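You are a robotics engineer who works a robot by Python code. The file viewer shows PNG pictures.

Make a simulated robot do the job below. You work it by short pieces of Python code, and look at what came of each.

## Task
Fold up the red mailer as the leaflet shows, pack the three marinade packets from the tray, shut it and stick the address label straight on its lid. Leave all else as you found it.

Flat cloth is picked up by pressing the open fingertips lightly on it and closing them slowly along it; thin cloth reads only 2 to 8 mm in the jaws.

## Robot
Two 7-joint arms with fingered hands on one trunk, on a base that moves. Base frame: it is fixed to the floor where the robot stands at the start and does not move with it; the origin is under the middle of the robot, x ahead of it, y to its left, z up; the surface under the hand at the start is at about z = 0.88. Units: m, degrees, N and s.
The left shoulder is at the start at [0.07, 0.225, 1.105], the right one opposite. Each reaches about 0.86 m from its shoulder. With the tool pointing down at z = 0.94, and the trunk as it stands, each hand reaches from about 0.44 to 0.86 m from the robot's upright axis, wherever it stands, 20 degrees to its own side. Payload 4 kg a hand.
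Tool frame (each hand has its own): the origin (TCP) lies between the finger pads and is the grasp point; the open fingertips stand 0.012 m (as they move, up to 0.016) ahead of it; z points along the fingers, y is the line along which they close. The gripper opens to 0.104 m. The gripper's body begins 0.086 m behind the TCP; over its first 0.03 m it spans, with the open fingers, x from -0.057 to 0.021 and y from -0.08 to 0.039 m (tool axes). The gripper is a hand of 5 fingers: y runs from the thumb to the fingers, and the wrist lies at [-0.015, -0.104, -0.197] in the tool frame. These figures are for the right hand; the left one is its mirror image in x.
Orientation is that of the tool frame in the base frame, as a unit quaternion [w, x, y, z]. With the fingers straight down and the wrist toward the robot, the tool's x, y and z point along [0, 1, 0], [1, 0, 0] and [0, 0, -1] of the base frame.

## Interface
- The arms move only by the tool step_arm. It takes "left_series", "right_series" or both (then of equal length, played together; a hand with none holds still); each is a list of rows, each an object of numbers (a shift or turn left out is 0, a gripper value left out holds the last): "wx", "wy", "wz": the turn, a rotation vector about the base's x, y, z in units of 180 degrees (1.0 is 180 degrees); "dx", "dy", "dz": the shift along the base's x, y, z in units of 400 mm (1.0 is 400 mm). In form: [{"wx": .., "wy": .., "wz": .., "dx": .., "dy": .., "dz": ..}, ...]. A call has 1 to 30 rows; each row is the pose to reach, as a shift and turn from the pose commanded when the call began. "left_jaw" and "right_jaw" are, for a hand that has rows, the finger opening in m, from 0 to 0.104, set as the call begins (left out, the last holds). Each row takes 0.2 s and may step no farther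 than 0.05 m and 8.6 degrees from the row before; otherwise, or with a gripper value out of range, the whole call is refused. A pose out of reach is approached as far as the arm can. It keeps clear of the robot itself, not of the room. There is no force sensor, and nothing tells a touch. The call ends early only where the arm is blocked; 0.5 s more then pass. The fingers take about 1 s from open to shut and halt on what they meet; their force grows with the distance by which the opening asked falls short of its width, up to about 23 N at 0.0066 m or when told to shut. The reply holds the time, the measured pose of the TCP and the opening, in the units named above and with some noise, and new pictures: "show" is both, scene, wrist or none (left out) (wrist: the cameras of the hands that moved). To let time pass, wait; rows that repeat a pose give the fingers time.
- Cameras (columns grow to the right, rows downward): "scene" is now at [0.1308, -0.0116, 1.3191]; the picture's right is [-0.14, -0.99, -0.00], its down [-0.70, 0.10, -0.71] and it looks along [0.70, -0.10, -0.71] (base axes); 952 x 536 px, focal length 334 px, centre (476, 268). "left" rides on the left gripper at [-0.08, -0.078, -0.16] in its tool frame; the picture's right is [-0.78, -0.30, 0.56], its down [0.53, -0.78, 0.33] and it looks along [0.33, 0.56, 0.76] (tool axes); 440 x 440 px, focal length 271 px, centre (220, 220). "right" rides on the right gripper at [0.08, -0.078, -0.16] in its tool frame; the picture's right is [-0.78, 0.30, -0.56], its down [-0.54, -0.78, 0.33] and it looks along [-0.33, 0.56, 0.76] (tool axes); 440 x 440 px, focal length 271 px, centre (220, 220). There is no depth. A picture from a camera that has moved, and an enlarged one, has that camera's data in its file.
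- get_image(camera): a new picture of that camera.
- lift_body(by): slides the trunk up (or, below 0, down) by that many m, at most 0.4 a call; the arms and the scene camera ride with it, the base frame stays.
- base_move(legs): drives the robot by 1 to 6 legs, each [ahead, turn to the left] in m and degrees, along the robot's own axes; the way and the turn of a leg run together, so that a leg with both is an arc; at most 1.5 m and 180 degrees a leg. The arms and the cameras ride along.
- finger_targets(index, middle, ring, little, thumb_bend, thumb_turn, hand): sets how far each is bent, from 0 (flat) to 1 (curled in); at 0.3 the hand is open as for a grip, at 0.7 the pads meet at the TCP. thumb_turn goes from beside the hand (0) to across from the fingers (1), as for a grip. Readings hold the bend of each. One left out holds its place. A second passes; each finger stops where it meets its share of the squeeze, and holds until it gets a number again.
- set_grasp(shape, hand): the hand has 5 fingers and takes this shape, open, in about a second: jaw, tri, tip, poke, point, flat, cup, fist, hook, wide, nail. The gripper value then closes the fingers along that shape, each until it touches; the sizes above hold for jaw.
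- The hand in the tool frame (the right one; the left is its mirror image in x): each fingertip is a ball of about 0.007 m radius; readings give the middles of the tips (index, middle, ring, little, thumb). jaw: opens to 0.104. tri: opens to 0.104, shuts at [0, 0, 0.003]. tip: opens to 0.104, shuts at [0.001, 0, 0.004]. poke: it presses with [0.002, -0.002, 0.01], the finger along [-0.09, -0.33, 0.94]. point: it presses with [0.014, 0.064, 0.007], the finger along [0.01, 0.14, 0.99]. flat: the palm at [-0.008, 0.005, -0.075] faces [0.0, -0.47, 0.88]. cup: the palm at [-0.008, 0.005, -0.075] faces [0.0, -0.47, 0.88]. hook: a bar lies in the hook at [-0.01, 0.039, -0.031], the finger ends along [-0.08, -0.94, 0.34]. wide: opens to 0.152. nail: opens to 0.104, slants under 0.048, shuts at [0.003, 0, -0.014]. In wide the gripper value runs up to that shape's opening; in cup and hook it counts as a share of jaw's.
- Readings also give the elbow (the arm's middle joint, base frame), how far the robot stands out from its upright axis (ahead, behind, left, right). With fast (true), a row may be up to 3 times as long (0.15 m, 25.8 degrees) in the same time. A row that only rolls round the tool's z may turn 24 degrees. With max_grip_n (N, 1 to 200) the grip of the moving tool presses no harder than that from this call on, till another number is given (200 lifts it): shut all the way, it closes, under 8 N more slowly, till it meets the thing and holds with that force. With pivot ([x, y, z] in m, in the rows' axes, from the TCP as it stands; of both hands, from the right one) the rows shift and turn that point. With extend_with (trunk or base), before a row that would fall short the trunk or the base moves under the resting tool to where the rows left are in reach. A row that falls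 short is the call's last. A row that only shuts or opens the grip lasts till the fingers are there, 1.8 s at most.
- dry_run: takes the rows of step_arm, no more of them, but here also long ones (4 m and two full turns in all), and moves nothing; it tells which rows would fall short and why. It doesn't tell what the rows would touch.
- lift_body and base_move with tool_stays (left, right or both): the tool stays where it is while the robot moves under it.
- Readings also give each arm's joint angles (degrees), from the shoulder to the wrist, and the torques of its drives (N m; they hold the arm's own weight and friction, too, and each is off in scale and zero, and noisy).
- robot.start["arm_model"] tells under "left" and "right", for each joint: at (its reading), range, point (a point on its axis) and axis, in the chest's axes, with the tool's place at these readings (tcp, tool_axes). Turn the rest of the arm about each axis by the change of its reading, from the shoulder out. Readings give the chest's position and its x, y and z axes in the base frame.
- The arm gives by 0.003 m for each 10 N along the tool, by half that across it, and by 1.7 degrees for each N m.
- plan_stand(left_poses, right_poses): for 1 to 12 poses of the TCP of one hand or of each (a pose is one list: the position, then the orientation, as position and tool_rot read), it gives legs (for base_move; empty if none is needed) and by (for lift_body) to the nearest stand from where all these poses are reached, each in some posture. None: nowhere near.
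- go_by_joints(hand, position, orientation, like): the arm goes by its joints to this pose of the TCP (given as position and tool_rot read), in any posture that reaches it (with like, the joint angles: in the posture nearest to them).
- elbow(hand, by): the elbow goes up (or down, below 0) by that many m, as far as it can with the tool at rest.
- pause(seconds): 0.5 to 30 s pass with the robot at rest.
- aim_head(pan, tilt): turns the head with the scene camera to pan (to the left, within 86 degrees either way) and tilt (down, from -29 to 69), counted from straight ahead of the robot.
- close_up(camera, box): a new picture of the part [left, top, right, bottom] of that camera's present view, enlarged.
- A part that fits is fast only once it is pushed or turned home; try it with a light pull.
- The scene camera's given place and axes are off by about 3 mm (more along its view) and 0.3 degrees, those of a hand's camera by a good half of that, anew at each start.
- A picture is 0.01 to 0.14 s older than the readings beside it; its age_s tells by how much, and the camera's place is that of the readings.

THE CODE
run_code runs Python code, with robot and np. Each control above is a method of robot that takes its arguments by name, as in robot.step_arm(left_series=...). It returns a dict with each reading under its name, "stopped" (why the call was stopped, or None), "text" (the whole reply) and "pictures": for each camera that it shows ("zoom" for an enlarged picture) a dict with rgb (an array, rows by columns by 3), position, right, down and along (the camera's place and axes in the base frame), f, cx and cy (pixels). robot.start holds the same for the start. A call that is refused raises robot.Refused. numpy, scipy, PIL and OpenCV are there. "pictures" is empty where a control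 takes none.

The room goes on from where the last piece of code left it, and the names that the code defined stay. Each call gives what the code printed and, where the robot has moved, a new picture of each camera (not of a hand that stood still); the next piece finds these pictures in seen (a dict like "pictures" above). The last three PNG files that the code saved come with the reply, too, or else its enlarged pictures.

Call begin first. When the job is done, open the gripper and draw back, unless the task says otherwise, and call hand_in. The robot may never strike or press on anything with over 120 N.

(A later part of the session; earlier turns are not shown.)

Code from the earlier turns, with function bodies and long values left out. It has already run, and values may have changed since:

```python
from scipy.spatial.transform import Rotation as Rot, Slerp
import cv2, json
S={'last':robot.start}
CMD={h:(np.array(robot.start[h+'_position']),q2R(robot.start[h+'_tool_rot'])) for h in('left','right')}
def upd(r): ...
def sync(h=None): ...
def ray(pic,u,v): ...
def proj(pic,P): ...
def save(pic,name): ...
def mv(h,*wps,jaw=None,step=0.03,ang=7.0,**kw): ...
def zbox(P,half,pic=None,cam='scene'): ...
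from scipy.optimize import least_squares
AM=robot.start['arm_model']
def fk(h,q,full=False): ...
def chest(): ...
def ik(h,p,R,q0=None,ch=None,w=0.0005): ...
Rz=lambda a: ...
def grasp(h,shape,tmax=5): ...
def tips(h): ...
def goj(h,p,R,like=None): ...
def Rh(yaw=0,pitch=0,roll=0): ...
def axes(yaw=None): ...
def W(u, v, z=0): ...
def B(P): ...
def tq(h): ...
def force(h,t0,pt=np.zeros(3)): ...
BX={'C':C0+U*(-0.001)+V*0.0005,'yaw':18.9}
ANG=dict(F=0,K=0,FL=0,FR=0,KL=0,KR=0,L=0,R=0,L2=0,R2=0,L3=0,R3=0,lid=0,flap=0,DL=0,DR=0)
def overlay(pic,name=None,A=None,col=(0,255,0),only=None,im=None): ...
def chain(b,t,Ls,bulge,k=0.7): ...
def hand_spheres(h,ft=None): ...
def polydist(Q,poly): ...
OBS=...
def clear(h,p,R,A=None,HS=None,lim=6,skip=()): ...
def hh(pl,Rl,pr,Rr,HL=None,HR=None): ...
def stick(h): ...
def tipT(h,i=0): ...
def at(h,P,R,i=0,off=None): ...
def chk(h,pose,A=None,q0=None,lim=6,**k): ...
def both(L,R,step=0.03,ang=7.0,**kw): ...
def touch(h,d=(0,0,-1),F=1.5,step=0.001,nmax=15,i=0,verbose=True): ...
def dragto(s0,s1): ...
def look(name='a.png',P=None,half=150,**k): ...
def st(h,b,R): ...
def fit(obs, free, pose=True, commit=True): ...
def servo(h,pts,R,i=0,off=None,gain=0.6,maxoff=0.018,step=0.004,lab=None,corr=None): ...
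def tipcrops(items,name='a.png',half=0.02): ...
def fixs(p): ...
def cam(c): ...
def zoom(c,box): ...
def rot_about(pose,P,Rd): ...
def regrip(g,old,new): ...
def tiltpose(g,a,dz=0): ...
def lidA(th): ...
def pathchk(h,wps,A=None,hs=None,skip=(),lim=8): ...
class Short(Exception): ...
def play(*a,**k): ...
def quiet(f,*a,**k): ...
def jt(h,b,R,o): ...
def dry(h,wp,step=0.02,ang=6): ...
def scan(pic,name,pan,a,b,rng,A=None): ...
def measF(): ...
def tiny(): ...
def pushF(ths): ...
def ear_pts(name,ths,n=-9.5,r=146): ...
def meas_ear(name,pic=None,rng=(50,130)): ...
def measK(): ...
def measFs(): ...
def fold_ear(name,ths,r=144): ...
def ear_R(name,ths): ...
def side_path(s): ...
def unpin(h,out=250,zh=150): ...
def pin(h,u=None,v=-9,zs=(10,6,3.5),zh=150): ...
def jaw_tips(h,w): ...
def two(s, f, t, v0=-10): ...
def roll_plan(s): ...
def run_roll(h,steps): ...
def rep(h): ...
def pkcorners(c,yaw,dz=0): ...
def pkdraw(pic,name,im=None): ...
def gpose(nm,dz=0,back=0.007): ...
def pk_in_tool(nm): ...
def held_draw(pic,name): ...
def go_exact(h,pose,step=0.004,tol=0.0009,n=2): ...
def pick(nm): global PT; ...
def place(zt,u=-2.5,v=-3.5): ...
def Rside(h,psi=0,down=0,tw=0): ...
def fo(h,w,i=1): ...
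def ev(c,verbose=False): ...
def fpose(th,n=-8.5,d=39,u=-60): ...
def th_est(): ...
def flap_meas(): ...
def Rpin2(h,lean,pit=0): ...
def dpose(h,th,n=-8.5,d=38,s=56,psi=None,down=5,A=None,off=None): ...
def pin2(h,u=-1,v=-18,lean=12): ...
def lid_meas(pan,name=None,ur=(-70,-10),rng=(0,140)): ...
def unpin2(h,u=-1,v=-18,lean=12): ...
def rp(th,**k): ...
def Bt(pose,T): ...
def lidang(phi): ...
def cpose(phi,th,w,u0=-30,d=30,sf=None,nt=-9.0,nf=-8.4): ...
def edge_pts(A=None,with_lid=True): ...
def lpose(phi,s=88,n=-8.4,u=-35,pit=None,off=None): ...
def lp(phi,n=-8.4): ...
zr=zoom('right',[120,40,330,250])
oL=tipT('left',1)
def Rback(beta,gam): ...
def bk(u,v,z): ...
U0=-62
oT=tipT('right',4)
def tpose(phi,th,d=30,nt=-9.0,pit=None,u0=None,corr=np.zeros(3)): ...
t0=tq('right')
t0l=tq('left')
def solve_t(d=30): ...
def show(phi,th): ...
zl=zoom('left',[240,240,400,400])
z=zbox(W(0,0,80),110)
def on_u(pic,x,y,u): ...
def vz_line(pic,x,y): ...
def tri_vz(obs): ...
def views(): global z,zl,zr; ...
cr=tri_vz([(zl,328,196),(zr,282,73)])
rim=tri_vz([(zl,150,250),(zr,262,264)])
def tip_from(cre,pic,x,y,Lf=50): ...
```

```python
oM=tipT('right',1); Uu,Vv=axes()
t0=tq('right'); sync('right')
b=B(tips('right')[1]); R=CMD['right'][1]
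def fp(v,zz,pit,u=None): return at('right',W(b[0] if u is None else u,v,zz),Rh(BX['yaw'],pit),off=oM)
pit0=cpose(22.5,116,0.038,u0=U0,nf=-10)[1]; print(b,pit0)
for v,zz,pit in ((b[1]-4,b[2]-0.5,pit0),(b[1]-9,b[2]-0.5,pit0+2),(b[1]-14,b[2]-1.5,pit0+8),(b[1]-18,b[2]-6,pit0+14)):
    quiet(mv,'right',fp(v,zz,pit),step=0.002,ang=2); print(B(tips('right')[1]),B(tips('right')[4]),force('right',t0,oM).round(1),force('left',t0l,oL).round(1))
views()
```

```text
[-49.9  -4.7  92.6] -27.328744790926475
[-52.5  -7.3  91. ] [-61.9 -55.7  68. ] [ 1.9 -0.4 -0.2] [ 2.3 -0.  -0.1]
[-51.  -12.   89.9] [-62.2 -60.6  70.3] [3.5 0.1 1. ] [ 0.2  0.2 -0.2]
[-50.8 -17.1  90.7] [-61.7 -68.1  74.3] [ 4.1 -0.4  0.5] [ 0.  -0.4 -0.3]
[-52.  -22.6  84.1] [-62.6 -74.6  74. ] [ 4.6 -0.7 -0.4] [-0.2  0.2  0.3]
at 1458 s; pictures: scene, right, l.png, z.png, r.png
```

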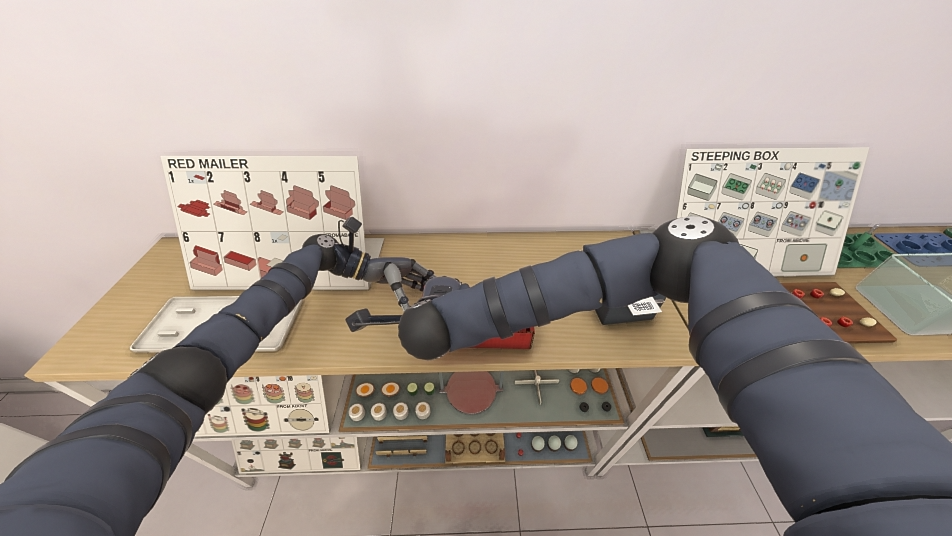

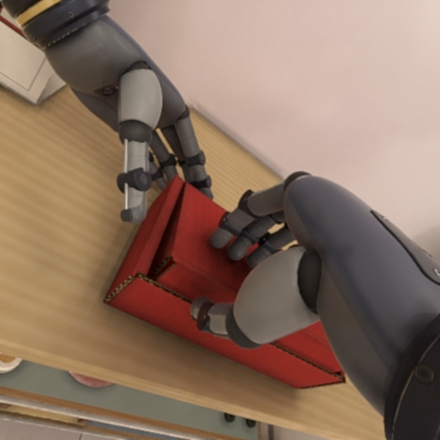

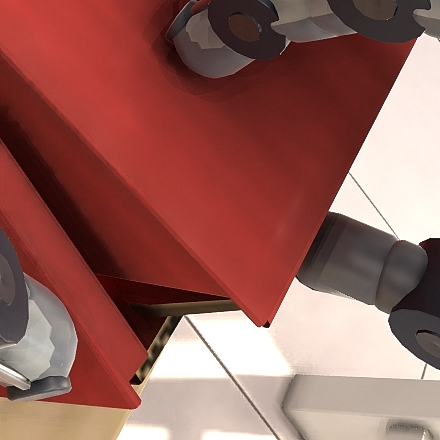

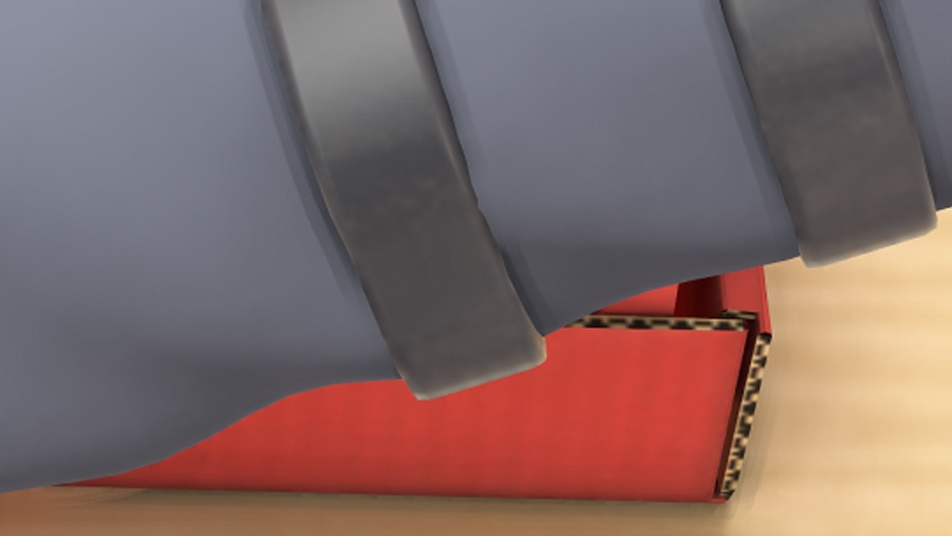

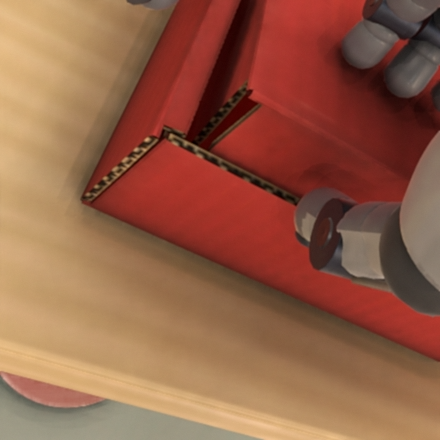

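```python
t0=tq('right'); b=B(tips('right')[1]); pit=pit0+14
for zz in (80,76,72,69,67,65.5,64,62.5,61):
    quiet(mv,'right',fp(b[1]-(84-zz)*0.1,zz,pit),step=0.002); f=force('right',t0,oM); print(zz,B(tips('right')[1]),B(tips('right')[4]),f.round(1))
    if f[2]>9: break
zl=zoom('left',[220,230,400,410]); save(zl['rgb'],'l.png')
zr=zoom('right',[70,160,280,370]); save(zr['rgb'],'r.png')
```

```text
80 [-53.3 -22.8  78.3] [-63.9 -74.8  68.2] [-1.9 -0.5  1.2]
76 [-53.8 -22.5  75. ] [-64.8 -75.2  64.5] [-1.5  0.   2.2]
72 [-54.1 -22.4  71.1] [-65.1 -75.1  60.9] [-2.   0.   1.4]
69 [-53.8 -22.9  67.6] [-64.8 -75.6  57.4] [-1.9  0.5  1.4]
67 [-54.  -23.4  65.2] [-65.  -76.1  54.9] [-1.3  0.6  1.1]
65.5 [-54.2 -23.6  63.4] [-64.3 -76.4  52.3] [-2.7 -0.3  0.8]
64 [-53.4 -25.   62.9] [-64.9 -77.1  51.9] [-1.7 -0.1  1.3]
62.5 [-53.8 -24.1  62.6] [-64.6 -77.3  51.5] [-2.5  0.8  3.8]
61 [-54.1 -24.4  62.7] [-65.1 -76.3  51.7] [-1.3  0.2  4.8]
at 1464 s; pictures: scene, right, l.png, r.png
```

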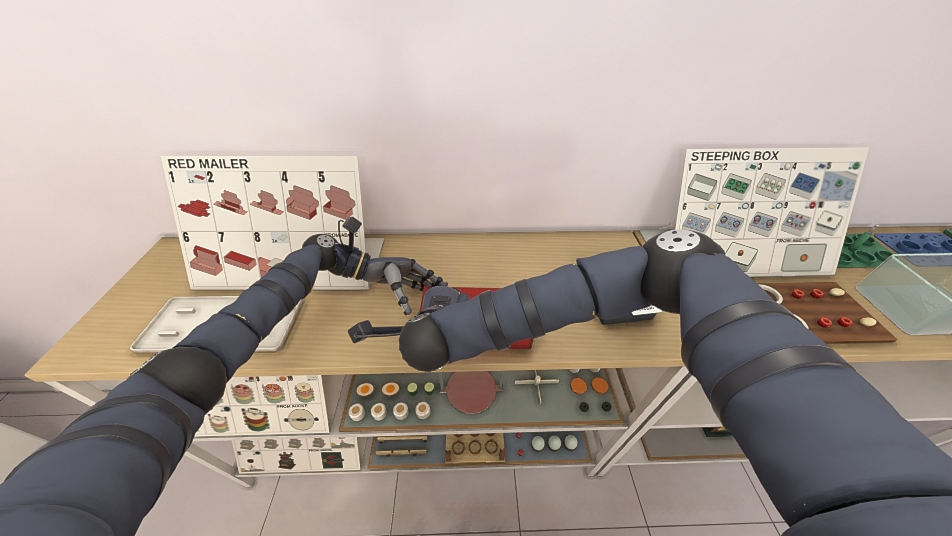

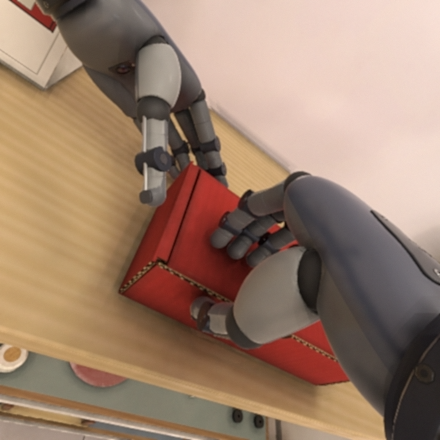

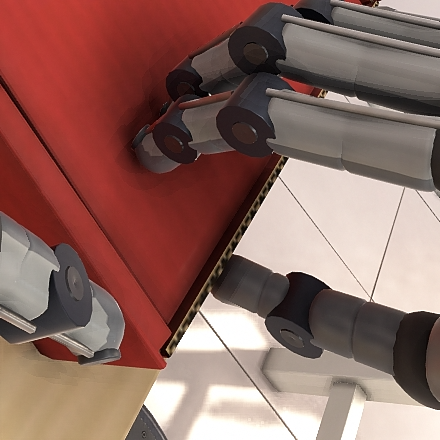

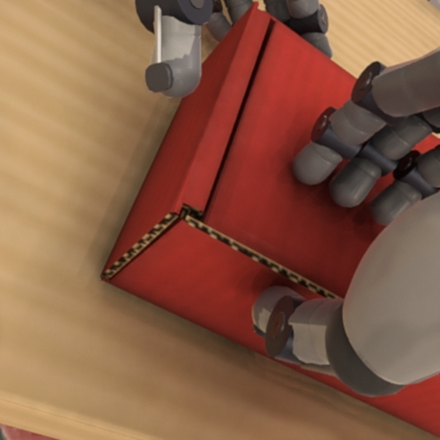

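```python
v1=b[1]-2.3
for zz in (64,67,70,74):
    quiet(mv,'right',fp(v1,zz,pit),step=0.001)
zl=zoom('left',[220,230,400,410]); save(zl['rgb'],'l.png')
mv('right',fp(v1-4,110,pit),step=0.008)
wr=[(CMD['right'][0]+[-0.03,-0.06,0.06],Rh(20,-5)),(np.array([0.45,-0.15,1.08]),Rh(55,0))]
assert dry('right',wr); mv('right',*wr,step=0.02)
wl=[bk(-84,72,34),bk(-120,72,70),bk(-165,20,120)]
A=dict(ANG,lid=89,flap=90); print(pathchk('left',wl,A=A)); assert dry('left',wl); mv('left',*wl,step=0.012)
r=upd(robot.pause(seconds=2))
z=zbox(W(0,0,40),100); save(z['rgb'],'z.png')
zr=zoom('right',[90,50,300,260]); save(zr['rgb'],'r.png')
```

```text
right: err(mm) [ 1.7  1.3 -0.7] ang 0.6 w 0.0368 q [  87    6 -106  105   34  -91  110]
every row is in reach
right: err(mm) [-0.7  0.9 -1.6] ang 0.6 w 0.0368 q [ 106   66 -107  120   98  -48   -5]
left path {'K': ('mid3', 4.5), 'leaf2': ('palm', 17.8), 'L': ('mid3', 6.3)}
{'K': ('mid3', 4.5), 'leaf2': ('palm', 17.8), 'L': ('mid3', 6.3)}
every row is in reach
left: err(mm) [-1.8  0.7  0. ] ang 0.3 w 0.1036 q [ 51  44 -45  70 118 -79   9]
at 1479 s; pictures: scene, right, left, l.png, z.png, r.png
```

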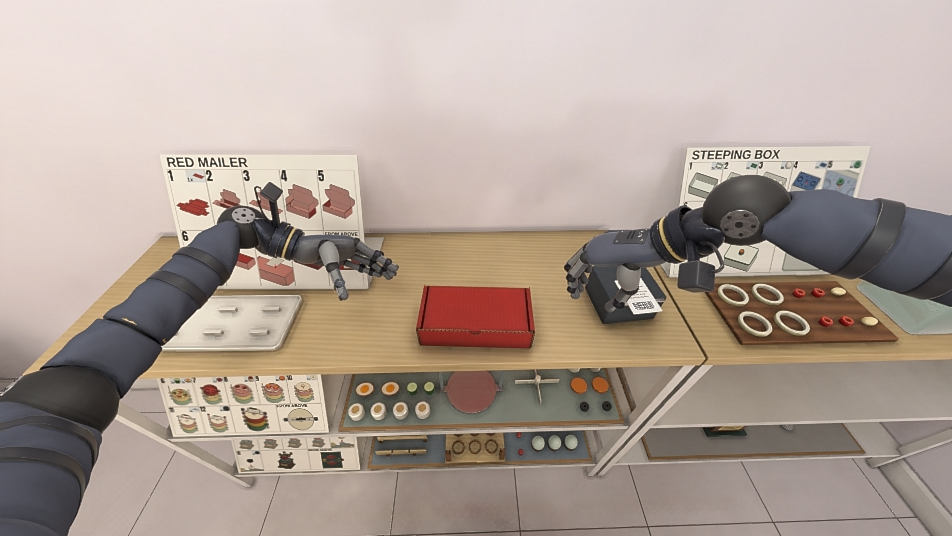

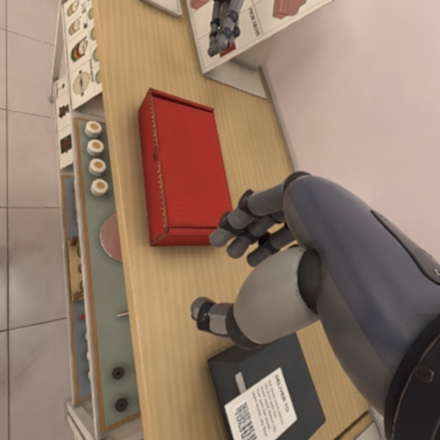

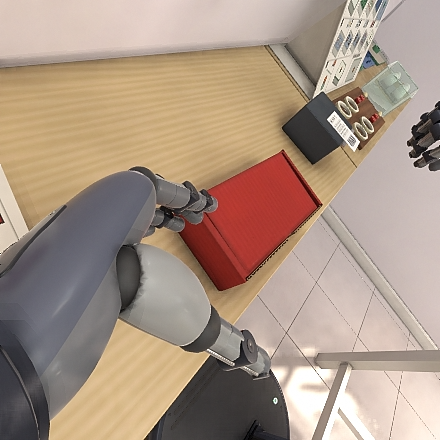

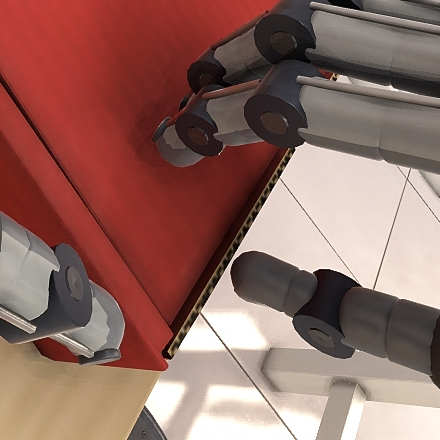

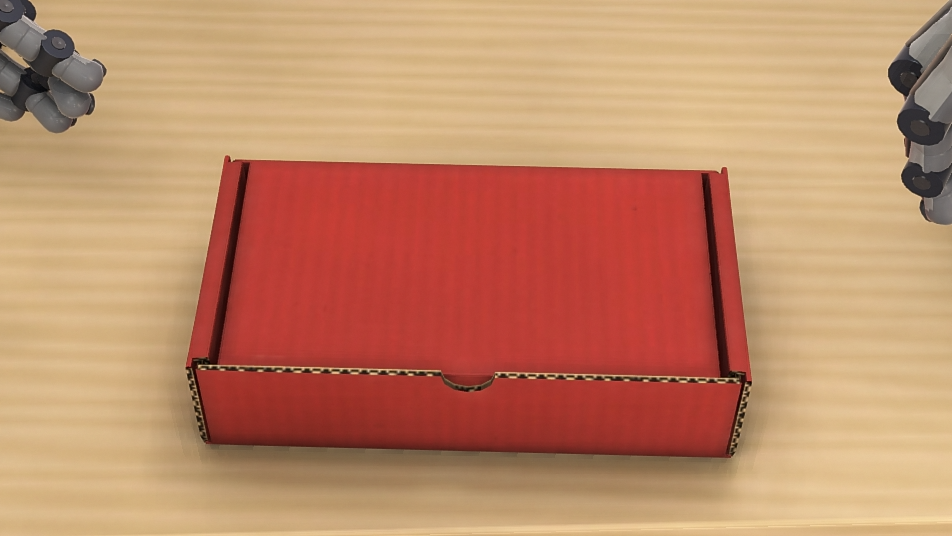

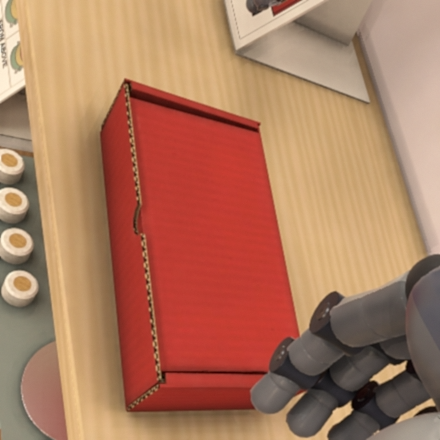

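```python
ANG.update(lid=91,flap=90,K=90,F=90)
obs=[(z,'F',-109.5,-113,197,367),(z,'F',109.5,-113,741,380),(z,'F',-109.5,-56,209,443,-2.2),(z,'F',109.5,-56,728,456,-2.2),(z,'F',0,-102,467,388),(z,'L',-169.5,57.5,227,157),(z,'R',169.5,57.5,724,169)]
fit(obs,['F']); 
wr=[(np.array([0.42,-0.05,1.08]),Rh(65,0))]
p,R=CMD['right']; mv('right',(np.array([0.40,-0.42,1.10]),Rh(50,0)),step=0.02)
zd=zbox([0.56,-0.29,0.94],60); save(zd['rgb'],'d.png')
zr=cam('right'); save(zr['rgb'],'r.png')
zl=zoom('left',[270,80,380,190]); save(zl['rgb'],'l.png')
```

```text
C [0.5459 0.0334 0.882 ] yaw -2.91 {'F': 89.3} res 4.9
right: err(mm) [ 1.3  1.2 -2.6] ang 0.3 w 0.0368 q [103  95 -96 100 118 -72 -50]
at 1482 s; pictures: scene, right, d.png, r.png, l.png
```

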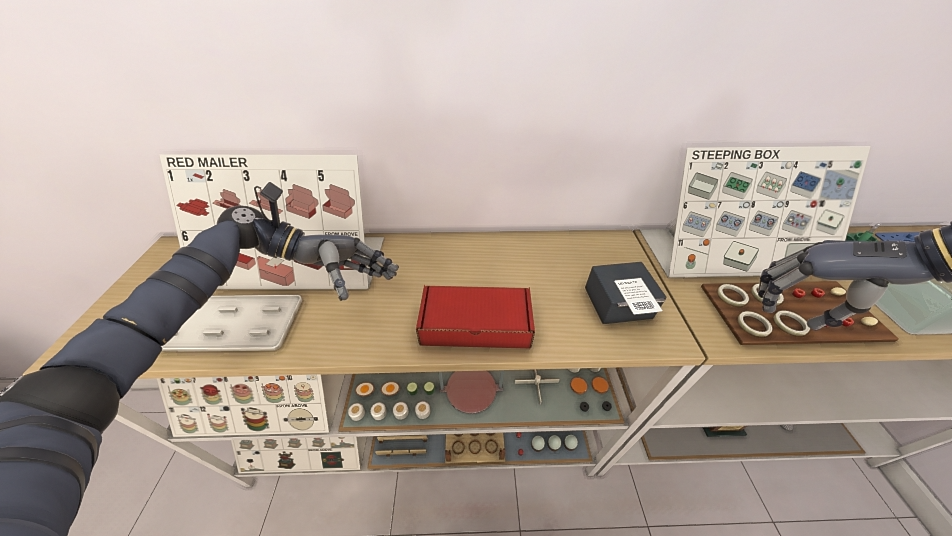

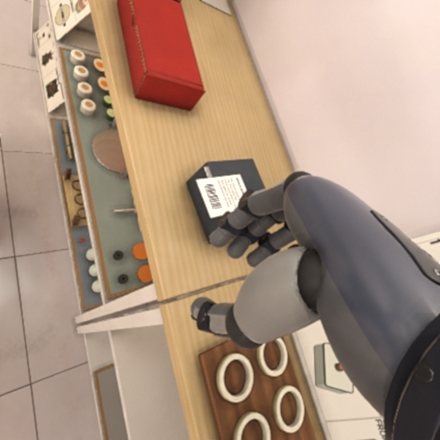

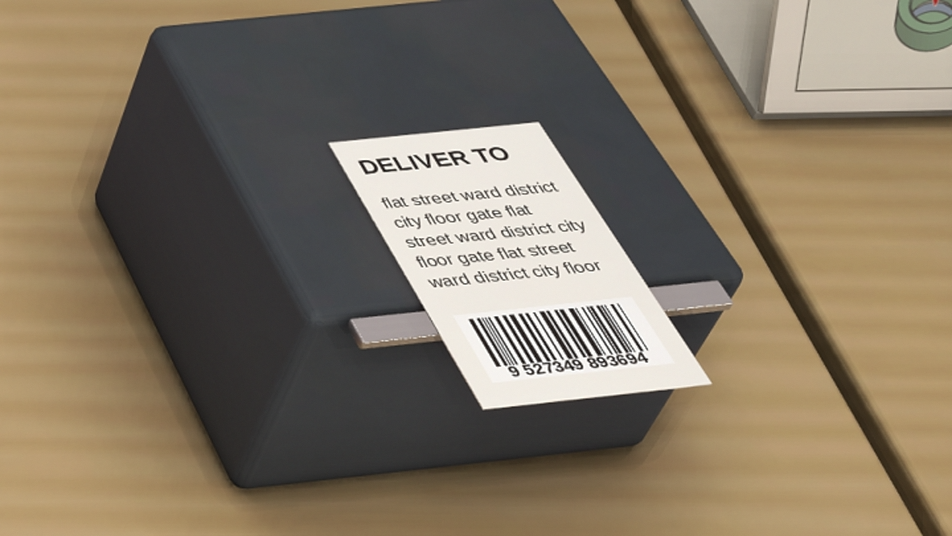

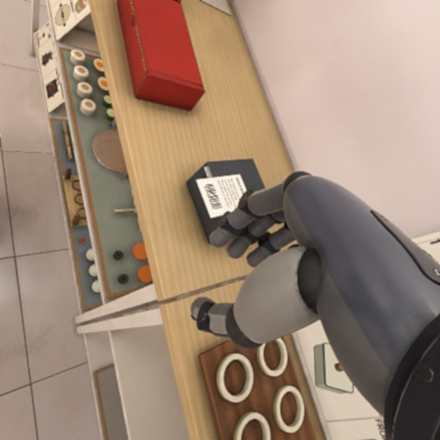

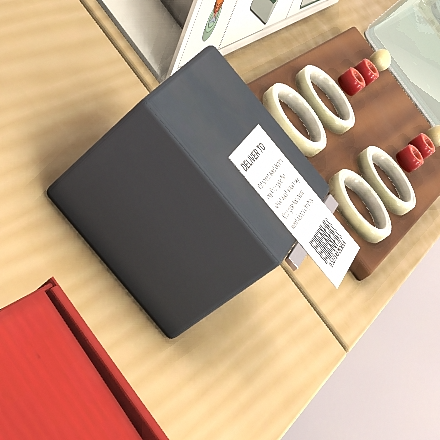

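```python
def tri2(obs):
    Ms=[];bs=[]
    for pic,x,y in obs:
        o,d=ray(pic,x,y); d=d/np.linalg.norm(d); M=np.eye(3)-np.outer(d,d); Ms.append(M); bs.append(M@o)
    P=np.linalg.solve(sum(Ms),sum(bs)); return P,[round(float(np.linalg.norm(M@P-b_))*1000,1) for M,b_ in zip(Ms,bs)]
pts={'TL':((329,143),(228,157)),'TR':((539,122),(260,124)),'BR':((711,384),(360,248)),'BL':((483,409),(336,288)),'dTLF':((312,322),(281,266)),'dTLB':((157,30),(143,98)),'dBLF':((243,487),(172,338)),'dBLB':((96,203),(48,192)),'barLF':((360,344),(297,269))}
LB={}
for k,(a,b_) in pts.items():
    P,e=tri2([(zd,*a),(zl,*b_)]); LB[k]=P; print(k,P.round(4),e)
for a,b_ in (('TL','TR'),('BL','BR'),('TL','BL'),('TR','BR')):
    d=LB[b_]-LB[a]; print(a,b_,round(np.linalg.norm(d)*1000,1),round(np.degrees(np.arctan2(d[1],d[0])),1))
```

```text
TL [ 0.5998 -0.2634  0.9556] [2.0, 2.0]
TR [ 0.6057 -0.3221  0.9568] [2.3, 2.3]
BR [ 0.5164 -0.3312  0.9565] [2.1, 2.1]
BL [ 0.5103 -0.2727  0.9557] [1.9, 1.9]
dTLF [ 0.5388 -0.2398  0.9541] [1.1, 1.1]
dTLB [ 0.6482 -0.2312  0.9521] [2.6, 2.6]
dBLF [ 0.5402 -0.2428  0.8823] [1.6, 1.6]
dBLB [ 0.6461 -0.2303  0.8815] [2.8, 2.8]
barLF [ 0.5317 -0.2497  0.9549] [1.9, 1.9]
TL TR 59.0 -84.3
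BL BR 58.8 -84.1
TL BL 89.9 -174.1
TR BR 89.7 -174.1
at 1482 s; pictures: none, as the robot has not moved
```

```python
LY=5.9; Lf=(LB['BL']+LB['BR'])/2; Ld=Rz(LY).apply([1,0,0])
OBS['disp']=([0.541,-0.362,0.88],[0.662,-0.228,0.955])
Rg=Rh(LY,-90); gp=(Lf+Ld*(0.008-0.0035),Rg)
pre=(gp[0]-Ld*0.05,Rg)
Rpl=Rh(BX['yaw'],-70); pp=(W(17,-35,83),Rpl)
rg=np.array(AM['right']['range'])
for dz in (0,-0.08,-0.16):
    c,Ac=chest(); ch=(c+[0,0,dz],Ac); out=[]
    for P in (pre,gp,(gp[0]+[-0.02,0,0.05],Rg),pp):
        best=(-99,None)
        for q0 in ([30,30,-30,90,0,0,0],[20,40,-20,100,90,-30,60],[63,55,-80,100,95,-55,-40],[0,30,0,90,60,40,60]):
            q,e1,e2=ik('right',*P,q0,ch=ch); mg=np.minimum(q-rg[:,0],rg[:,1]-q).min()-e1*1000-e2*2
            if mg>best[0]: best=(round(mg),q.round().tolist())
        out.append(best)
    print(dz,out)
print(clear('right',*gp,HS=hand_spheres('right',jaw_tips('right',0.02)),lim=25))
```

```text
0 [(51, [-15.0, 35.0, -11.0, 86.0, 33.0, 61.0, -0.0]), (56, [-5.0, 34.0, -16.0, 80.0, 34.0, 59.0, -1.0]), (50, [-13.0, 28.0, 0.0, 94.0, 21.0, 47.0, 7.0]), (38, [12.0, 15.0, -60.0, 99.0, 89.0, 63.0, -82.0])]
-0.08 [(41, [-20.0, 28.0, 6.0, 103.0, 21.0, 43.0, 9.0]), (47, [-10.0, 28.0, 1.0, 97.0, 22.0, 41.0, 8.0]), (36, [-15.0, 30.0, 6.0, 108.0, 26.0, 34.0, 5.0]), (32, [10.0, 13.0, -53.0, 112.0, 97.0, 56.0, -99.0])]
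-0.16 [(28, [-20.0, 26.0, 14.0, 116.0, 16.0, 28.0, 16.0]), (34, [-10.0, 28.0, 8.0, 110.0, 22.0, 27.0, 9.0]), (25, [-12.0, 28.0, 14.0, 119.0, 20.0, 18.0, 13.0]), (22, [14.0, 9.0, -51.0, 122.0, -71.0, -58.0, 62.0])]
{'disp': ('th3', 11.8)}
at 1482 s; pictures: none, as the robot has not moved
```

```python
grasp('right','tri'); sync('right'); play(R=[CMD['right']]*4,rj=0.026); r=upd(robot.pause(seconds=1)); sync('right'); print(S['last']['right_fingertips'])
wr=[(np.array([0.42,-0.40,1.08]),Rh(25,-45)),(np.array([0.44,-0.33,1.02]),Rg),pre]
pathchk('right',wr); ok=dry('right',wr+[gp])
if ok:
    mv('right',*wr[:2],step=0.02); print(S['last']['right_elbow'])
```

```text
right: err(mm) [0. 0. 0.] ang 0.0 w 0.025 q [103  95 -96 100 118 -72 -50]
[[0.0092, 0.0205, 0.0038], [-0.0086, 0.0195, 0.0036], [-0.0251, -0.0068, -0.0549], [-0.0374, -0.0088, -0.0614], [-0.0001, -0.0208, 0.0032]]
right path {}
right hand would fall short: row 14, 15, 16, 17, 18, 19, 20, 21, 22, 23, 24, 25 (row 14: joint 2, 3 at its end (1 is at the shoulder); short by 0.011 m and 5.0 degrees; another posture of the arm reaches the last pose; with extend_with the robot looks for a place from which the rows are in reach)
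at 1488 s; pictures: scene, right
```

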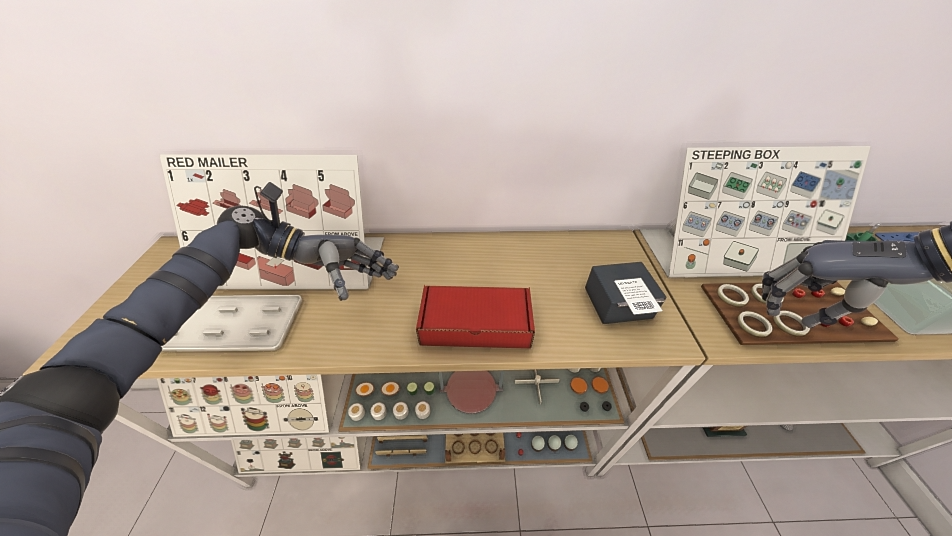

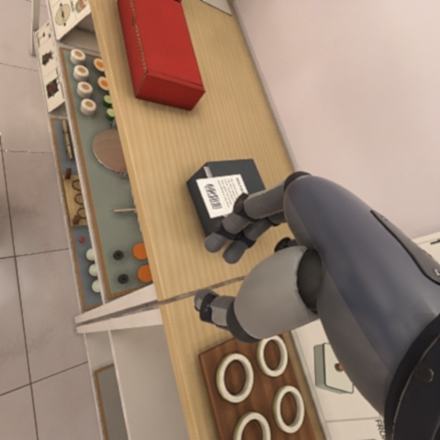

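```python
tgt=(np.array([0.42,-0.36,1.10]),Rh(LY,-80))
q1,e1,e2=ik('right',*tgt,[-15,35,-11,86,33,61,0]); print(q1.round(),e1,e2)
q0=np.array(S['last']['right_joint angles']); c,Ac=chest(); hs=hand_spheres('right')
for s in np.linspace(0,1,9):
    P,Rt=fk('right',q0+(q1-q0)*s); p=c+Ac@P; R=Rot.from_matrix(Ac@Rt); X=p+R.apply(hs[0])
    print(round(s,2),p.round(3),'max x',X[:,0].max().round(3),'min z',X[:,2].min().round(3),'min y',X[:,1].min().round(3))
```

```text
[-42.  43.  23. 120.  44.  32.   3.] 3.5189178527233605e-06 0.0006734089340570159
0.0 [ 0.4   -0.418  1.097] max x 0.451 min z 1.094 min y -0.508
0.12 [ 0.462 -0.389  1.086] max x 0.502 min z 1.081 min y -0.459
0.25 [ 0.515 -0.337  1.072] max x 0.544 min z 1.066 min y -0.411
0.38 [ 0.551 -0.276  1.061] max x 0.572 min z 1.052 min y -0.37
0.5 [ 0.566 -0.23   1.061] max x 0.584 min z 1.047 min y -0.344
0.62 [ 0.563 -0.218  1.07 ] max x 0.579 min z 1.052 min y -0.335
0.75 [ 0.54  -0.246  1.08 ] max x 0.555 min z 1.06 min y -0.343
0.88 [ 0.493 -0.302  1.088] max x 0.504 min z 1.047 min y -0.367
1.0 [ 0.42 -0.36  1.1 ] max x 0.428 min z 1.032 min y -0.416
at 1488 s; pictures: none, as the robot has not moved
```

```python
goj('right',*tgt,like=q1); r=upd(robot.pause(seconds=0.5)); sync('right')
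wr=[(pre[0]+[-0.02,-0.01,0.05],Rg),pre]
pathchk('right',wr); assert dry('right',wr+[gp])
mv('right',*wr,step=0.02); sync('right'); go_exact('right',(gp[0]-Ld*0.03,Rg),step=0.008); sync('right')
def ldraw(pic,name,C=None):
    im=np.ascontiguousarray(pic['rgb']).copy(); C=[LB[k] for k in ('TL','TR','BR','BL')] if C is None else C
    pts=np.array([proj(pic,P) for P in C])-0.5; cv2.polylines(im,[(pts*16).astype(np.int32)],True,(255,0,255),1,cv2.LINE_AA,4); save(im,name)
zr=zoom('right',[110,130,310,330]); ldraw(zr,'r.png')
zd=zbox([0.53,-0.30,0.955],60); ldraw(zd,'d.png')
zl=zoom('left',[300,90,410,200]); ldraw(zl,'l.png'); print(tips('right').round(4))
```

```text
Traceback (most recent call last):
  File "code185", line 1, in <module>
    goj('right',*tgt,like=q1); r=upd(robot.pause(seconds=0.5)); sync('right')
    ~~~^^^^^^^^^^^^^^^^^^^^^^
  File "code11", line 21, in goj
    r=upd(robot.go_by_joints(**k)); sync(h); print(h,meas(h)[0],r[h+'_joint angles'],r[h+'_elbow']); return r
          ~~~~~~~~~~~~~~~~~~^^^^^
Refused: it found no way there; nothing moved
at 1488 s; pictures: scene
```

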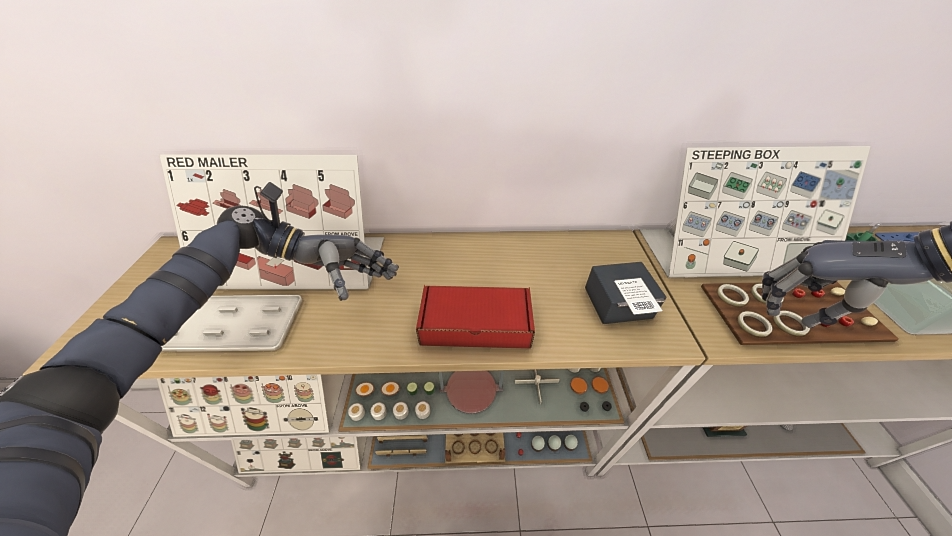

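```python
qm=(q0+q1)/2; P,Rt=fk('right',qm); pm_=c+Ac@P; Rm_=Rot.from_matrix(Ac@Rt)
goj('right',pm_+[0,0,0.02],Rm_,like=qm)
goj('right',*tgt,like=q1); r=upd(robot.pause(seconds=0.5)); sync('right')
wr=[(pre[0]+[-0.02,-0.01,0.05],Rg),pre]
pathchk('right',wr); assert dry('right',wr+[gp])
mv('right',*wr,step=0.02); sync('right'); go_exact('right',(gp[0]-Ld*0.03,Rg),step=0.008); sync('right')
def ldraw(pic,name,C=None):
    im=np.ascontiguousarray(pic['rgb']).copy(); C=[LB[k] for k in ('TL','TR','BR','BL')] if C is None else C
    pts=np.array([proj(pic,P) for P in C])-0.5; cv2.polylines(im,[(pts*16).astype(np.int32)],True,(255,0,255),1,cv2.LINE_AA,4); save(im,name)
zr=zoom('right',[110,130,310,330]); ldraw(zr,'r.png')
zd=zbox([0.53,-0.30,0.955],60); ldraw(zd,'d.png')
zl=zoom('left',[300,90,410,200]); ldraw(zl,'l.png'); print(tips('right').round(4))
```

```text
right [ 0.5656 -0.2307  1.0824] [31.9, 69.8, -34.9, 110.9, 81.0, -22.3, -21.2] [0.1265, -0.4836, 1.1645]
Traceback (most recent call last):
  File "code186", line 3, in <module>
    goj('right',*tgt,like=q1); r=upd(robot.pause(seconds=0.5)); sync('right')
    ~~~^^^^^^^^^^^^^^^^^^^^^^
  File "code11", line 21, in goj
    r=upd(robot.go_by_joints(**k)); sync(h); print(h,meas(h)[0],r[h+'_joint angles'],r[h+'_elbow']); return r
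          ~~~~~~~~~~~~~~~~~~^^^^^
Refused: it found no way there; nothing moved
at 1491 s; pictures: scene, right
```

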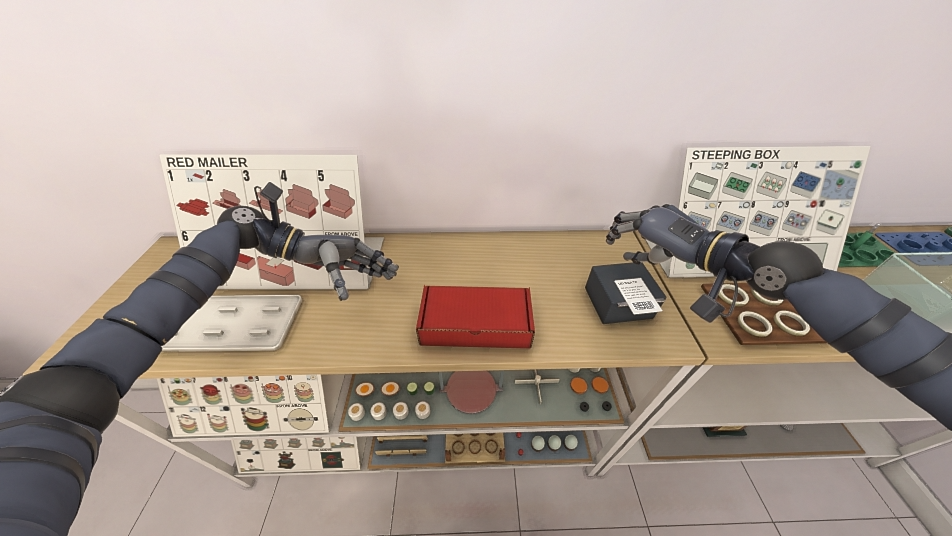

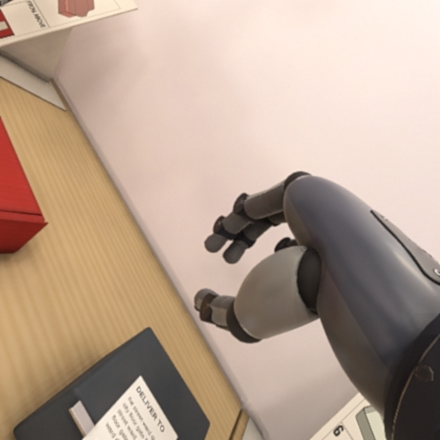

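```python
r=upd(robot.pause(seconds=0.5)); sync('right')
for wr in ([(np.array([0.49,-0.30,1.03]),Rh(LY,-85)),(pre[0]+[0,0,0.02],Rg),pre],):
    print(pathchk('right',wr,lim=15)); ok=dry('right',wr+[gp])
print(dry('right',wr+[gp,(gp[0]+[-0.02,0,0.05],Rg),(W(17,-50,120),Rpl),pp]))
```

```text
right path {}
{}
every row is in reach
every row is in reach
True
at 1491 s; pictures: scene
```

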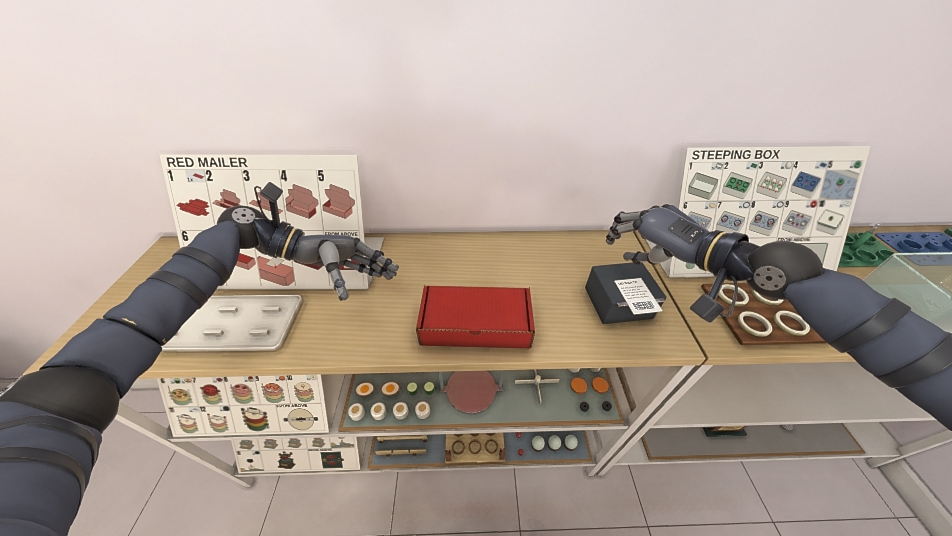

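```python
mv('right',*wr,step=0.02); sync('right'); go_exact('right',(gp[0]-Ld*0.03,Rg),step=0.008); sync('right')
def ldraw(pic,name,C=None):
    im=np.ascontiguousarray(pic['rgb']).copy(); C=[LB[k] for k in ('TL','TR','BR','BL')] if C is None else C
    pts=np.array([proj(pic,P) for P in C])-0.5; cv2.polylines(im,[(pts*16).astype(np.int32)],True,(255,0,255),1,cv2.LINE_AA,4); save(im,name)
zr=zoom('right',[110,170,290,350]); ldraw(zr,'r.png')
zd=zbox([0.53,-0.30,0.955],60); ldraw(zd,'d.png')
zl=zoom('left',[300,90,410,200]); ldraw(zl,'l.png'); print(tips('right').round(4),S['last']['right_elbow'])
```

```text
right: err(mm) [ 0.8  0.  -1. ] ang 0.1 w 0.025 q [-14  37 -14  86  37  63  -3]
err [ 0.1 -0.   0.2]
[[ 0.491  -0.295   0.9767]
 [ 0.4926 -0.3127  0.9758]
 [ 0.436  -0.3352  0.9498]
 [ 0.4308 -0.3481  0.9479]
 [ 0.4912 -0.3045  0.9355]] [0.0184, -0.3688, 0.9952]
at 1496 s; pictures: scene, right, r.png, d.png, l.png
```

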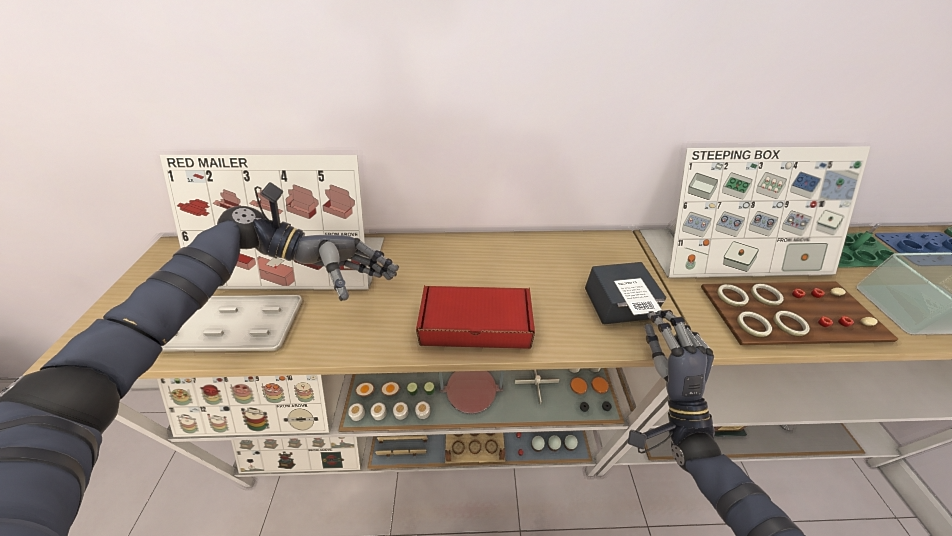

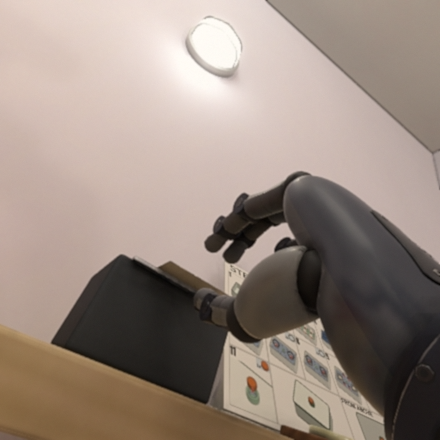

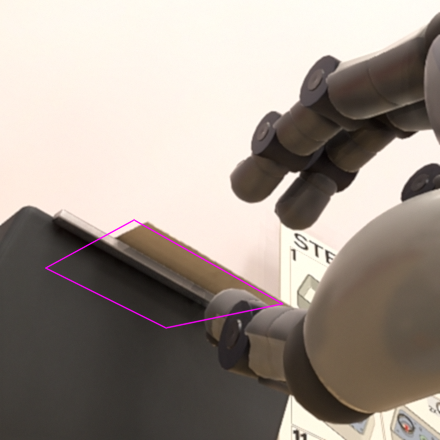

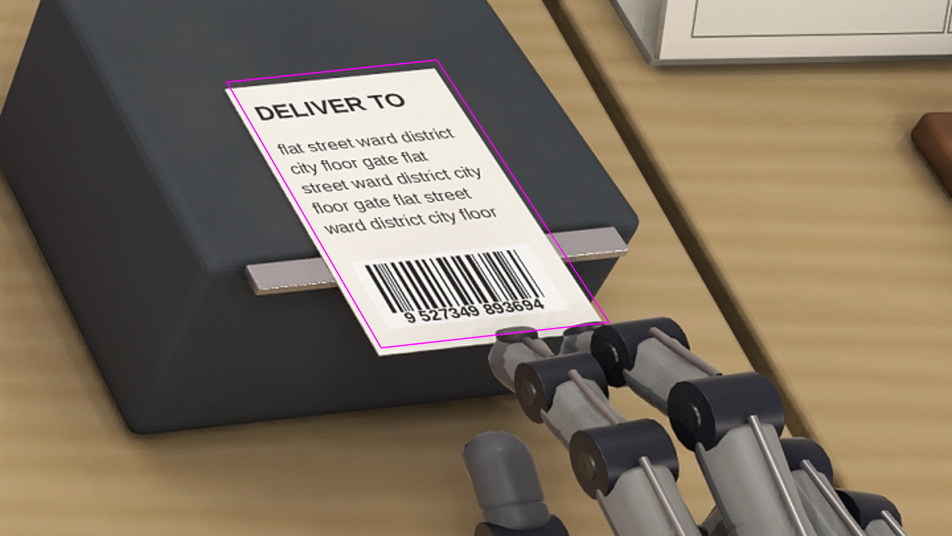

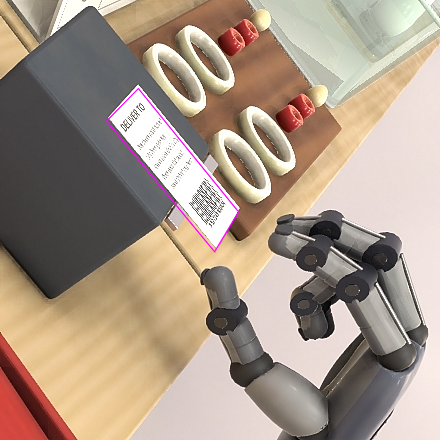

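```python
print('BL',tri2([(zr,148,222),(zd,380,355),(zl,217,249)]),tri2([(zr,148,222),(zd,380,355)]),tri2([(zr,148,222),(zl,217,249)]))
T=tips('right')
for nm,i in (('idx',0),('mid',1),('th',4)): print(nm,T[i].round(4),[proj(p_,T[i]).round() for p_ in (zr,zd,zl)])
print('idx tri',tri2([(zr,252,182),(zd,517,362),(zl,285,240)]),'th tri',tri2([(zr,230,315),(zd,492,462),(zl,216,284)]))
```

```text
BL (array([ 0.5097, -0.2747,  0.9559]), [2.1, 2.8, 1.4]) (array([ 0.5083, -0.2743,  0.9554]), [2.3, 2.3]) (array([ 0.5104, -0.2766,  0.9567]), [0.6, 0.6])
idx [ 0.491  -0.295   0.9767] [array([245., 178.]), array([536., 357.]), array([284., 245.])]
mid [ 0.4926 -0.3127  0.9758] [array([289., 209.]), array([606., 353.]), array([289., 234.])]
th [ 0.4912 -0.3045  0.9355] [array([226., 317.]), array([510., 459.]), array([219., 283.])]
idx tri (array([ 0.4919, -0.295 ,  0.9765]), [2.6, 4.0, 2.5]) th tri (array([ 0.4911, -0.3028,  0.9349]), [2.7, 2.3, 0.8])
at 1496 s; pictures: none, as the robot has not moved
```

```python
gp2=(gp[0]+np.array([-0.0005,-0.001,0]),Rg)
go_exact('right',gp2,step=0.005); sync('right')
play(R=[CMD['right']]*3,rj=0.010); print(tips('right').round(4))
t0=tq('right')
zl0=zoom('left',[310,100,400,190]); save(zl0['rgb'],'l0.png')
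play(R=[CMD['right']]*4,rj=0.0,max_grip_n=10); r=upd(robot.pause(seconds=0.5)); print(tips('right').round(4),force('right',t0).round(1))
zd=zbox([0.53,-0.30,0.955],60); ldraw(zd,'d.png')
zl=zoom('left',[310,100,400,190]); ldraw(zl,'l.png')
```

```text
err [ 0.4  0.5 -0.4]
right: err(mm) [-0.2 -0.1  0.1] ang 0.1 w 0.0087 q [ -5  35 -17  79  36  61  -1]
[[ 0.5209 -0.2937  0.9671]
 [ 0.5231 -0.3106  0.9674]
 [ 0.4655 -0.3327  0.9485]
 [ 0.4603 -0.3452  0.9466]
 [ 0.5199 -0.3015  0.9434]]
right: err(mm) [-0.1  0.   0.2] ang 0.2 w 0.0 q [ -5  35 -17  79  36  61  -1]
[[ 0.5208 -0.293   0.9616]
 [ 0.522  -0.3101  0.9627]
 [ 0.4567 -0.3334  0.9483]
 [ 0.4527 -0.3464  0.9494]
 [ 0.5205 -0.3015  0.9517]] [0.7 0.  0.6]
at 1501 s; pictures: scene, right, l0.png, d.png, l.png
```

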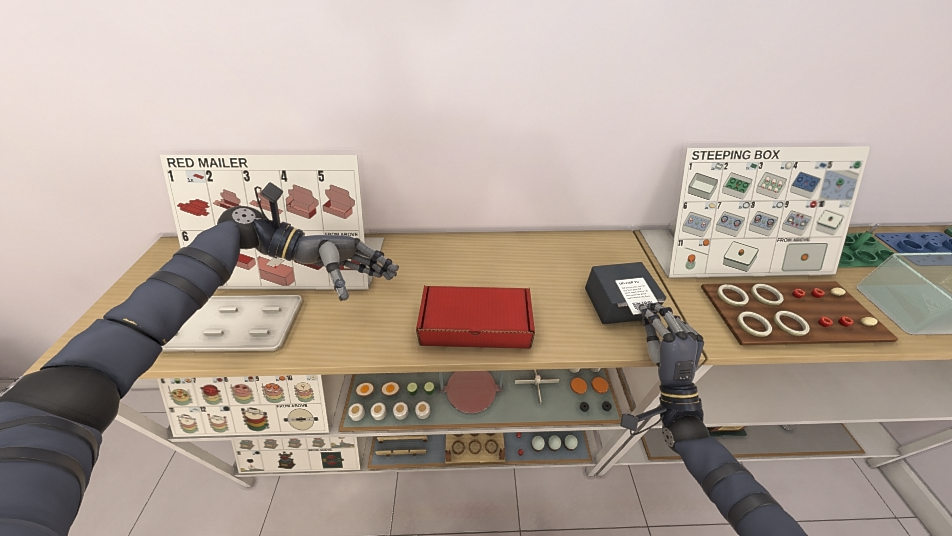

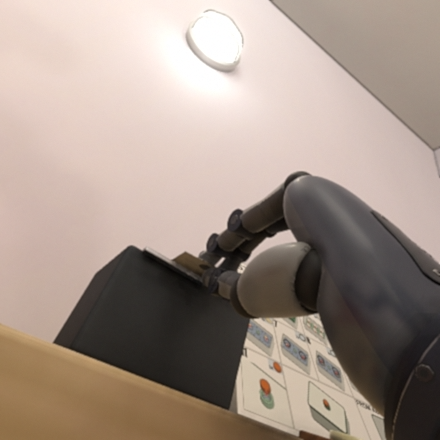

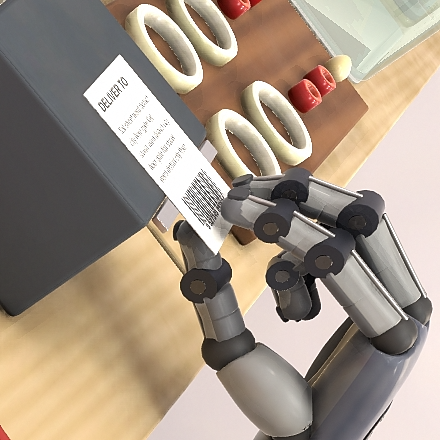

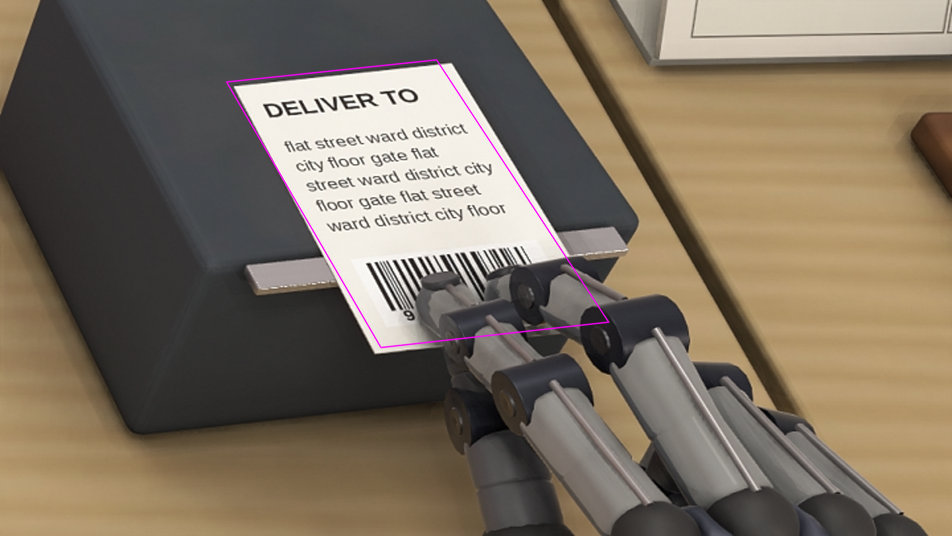

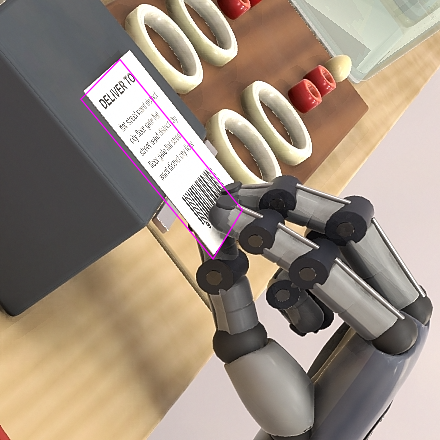

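```python
p,R=CMD['right']; t0=tq('right')
mv('right',p+[-0.002,0,0.006],step=0.002); print(force('right',t0).round(1))
mv('right',p+[-0.006,0,0.02],step=0.004); print(force('right',t0).round(1))
mv('right',p+[-0.012,0,0.045],step=0.008); r=upd(robot.pause(seconds=1))
zd=zbox([0.54,-0.30,0.99],60); save(zd['rgb'],'d.png')
zl=zbox(np.array([0.54,-0.30,0.99]),45,cam='left'); save(zl['rgb'],'l.png')
zr=zoom('right',[140,200,280,340]); save(zr['rgb'],'r.png')
```

```text
right: err(mm) [-0.6 -1.5 -0.7] ang 0.2 w 0.0 q [ -5  35 -16  81  36  60  -1]
[-0.8 -0.2 -0.4]
right: err(mm) [-1.  -1.9 -0.3] ang 0.2 w 0.0 q [ -7  36 -15  84  37  58  -2]
[-0.1 -0.2 -0.2]
right: err(mm) [-1.5 -2.2  0.1] ang 0.3 w 0.0 q [-10  38 -12  91  39  54  -4]
at 1505 s; pictures: scene, right, d.png, l.png, r.png
```

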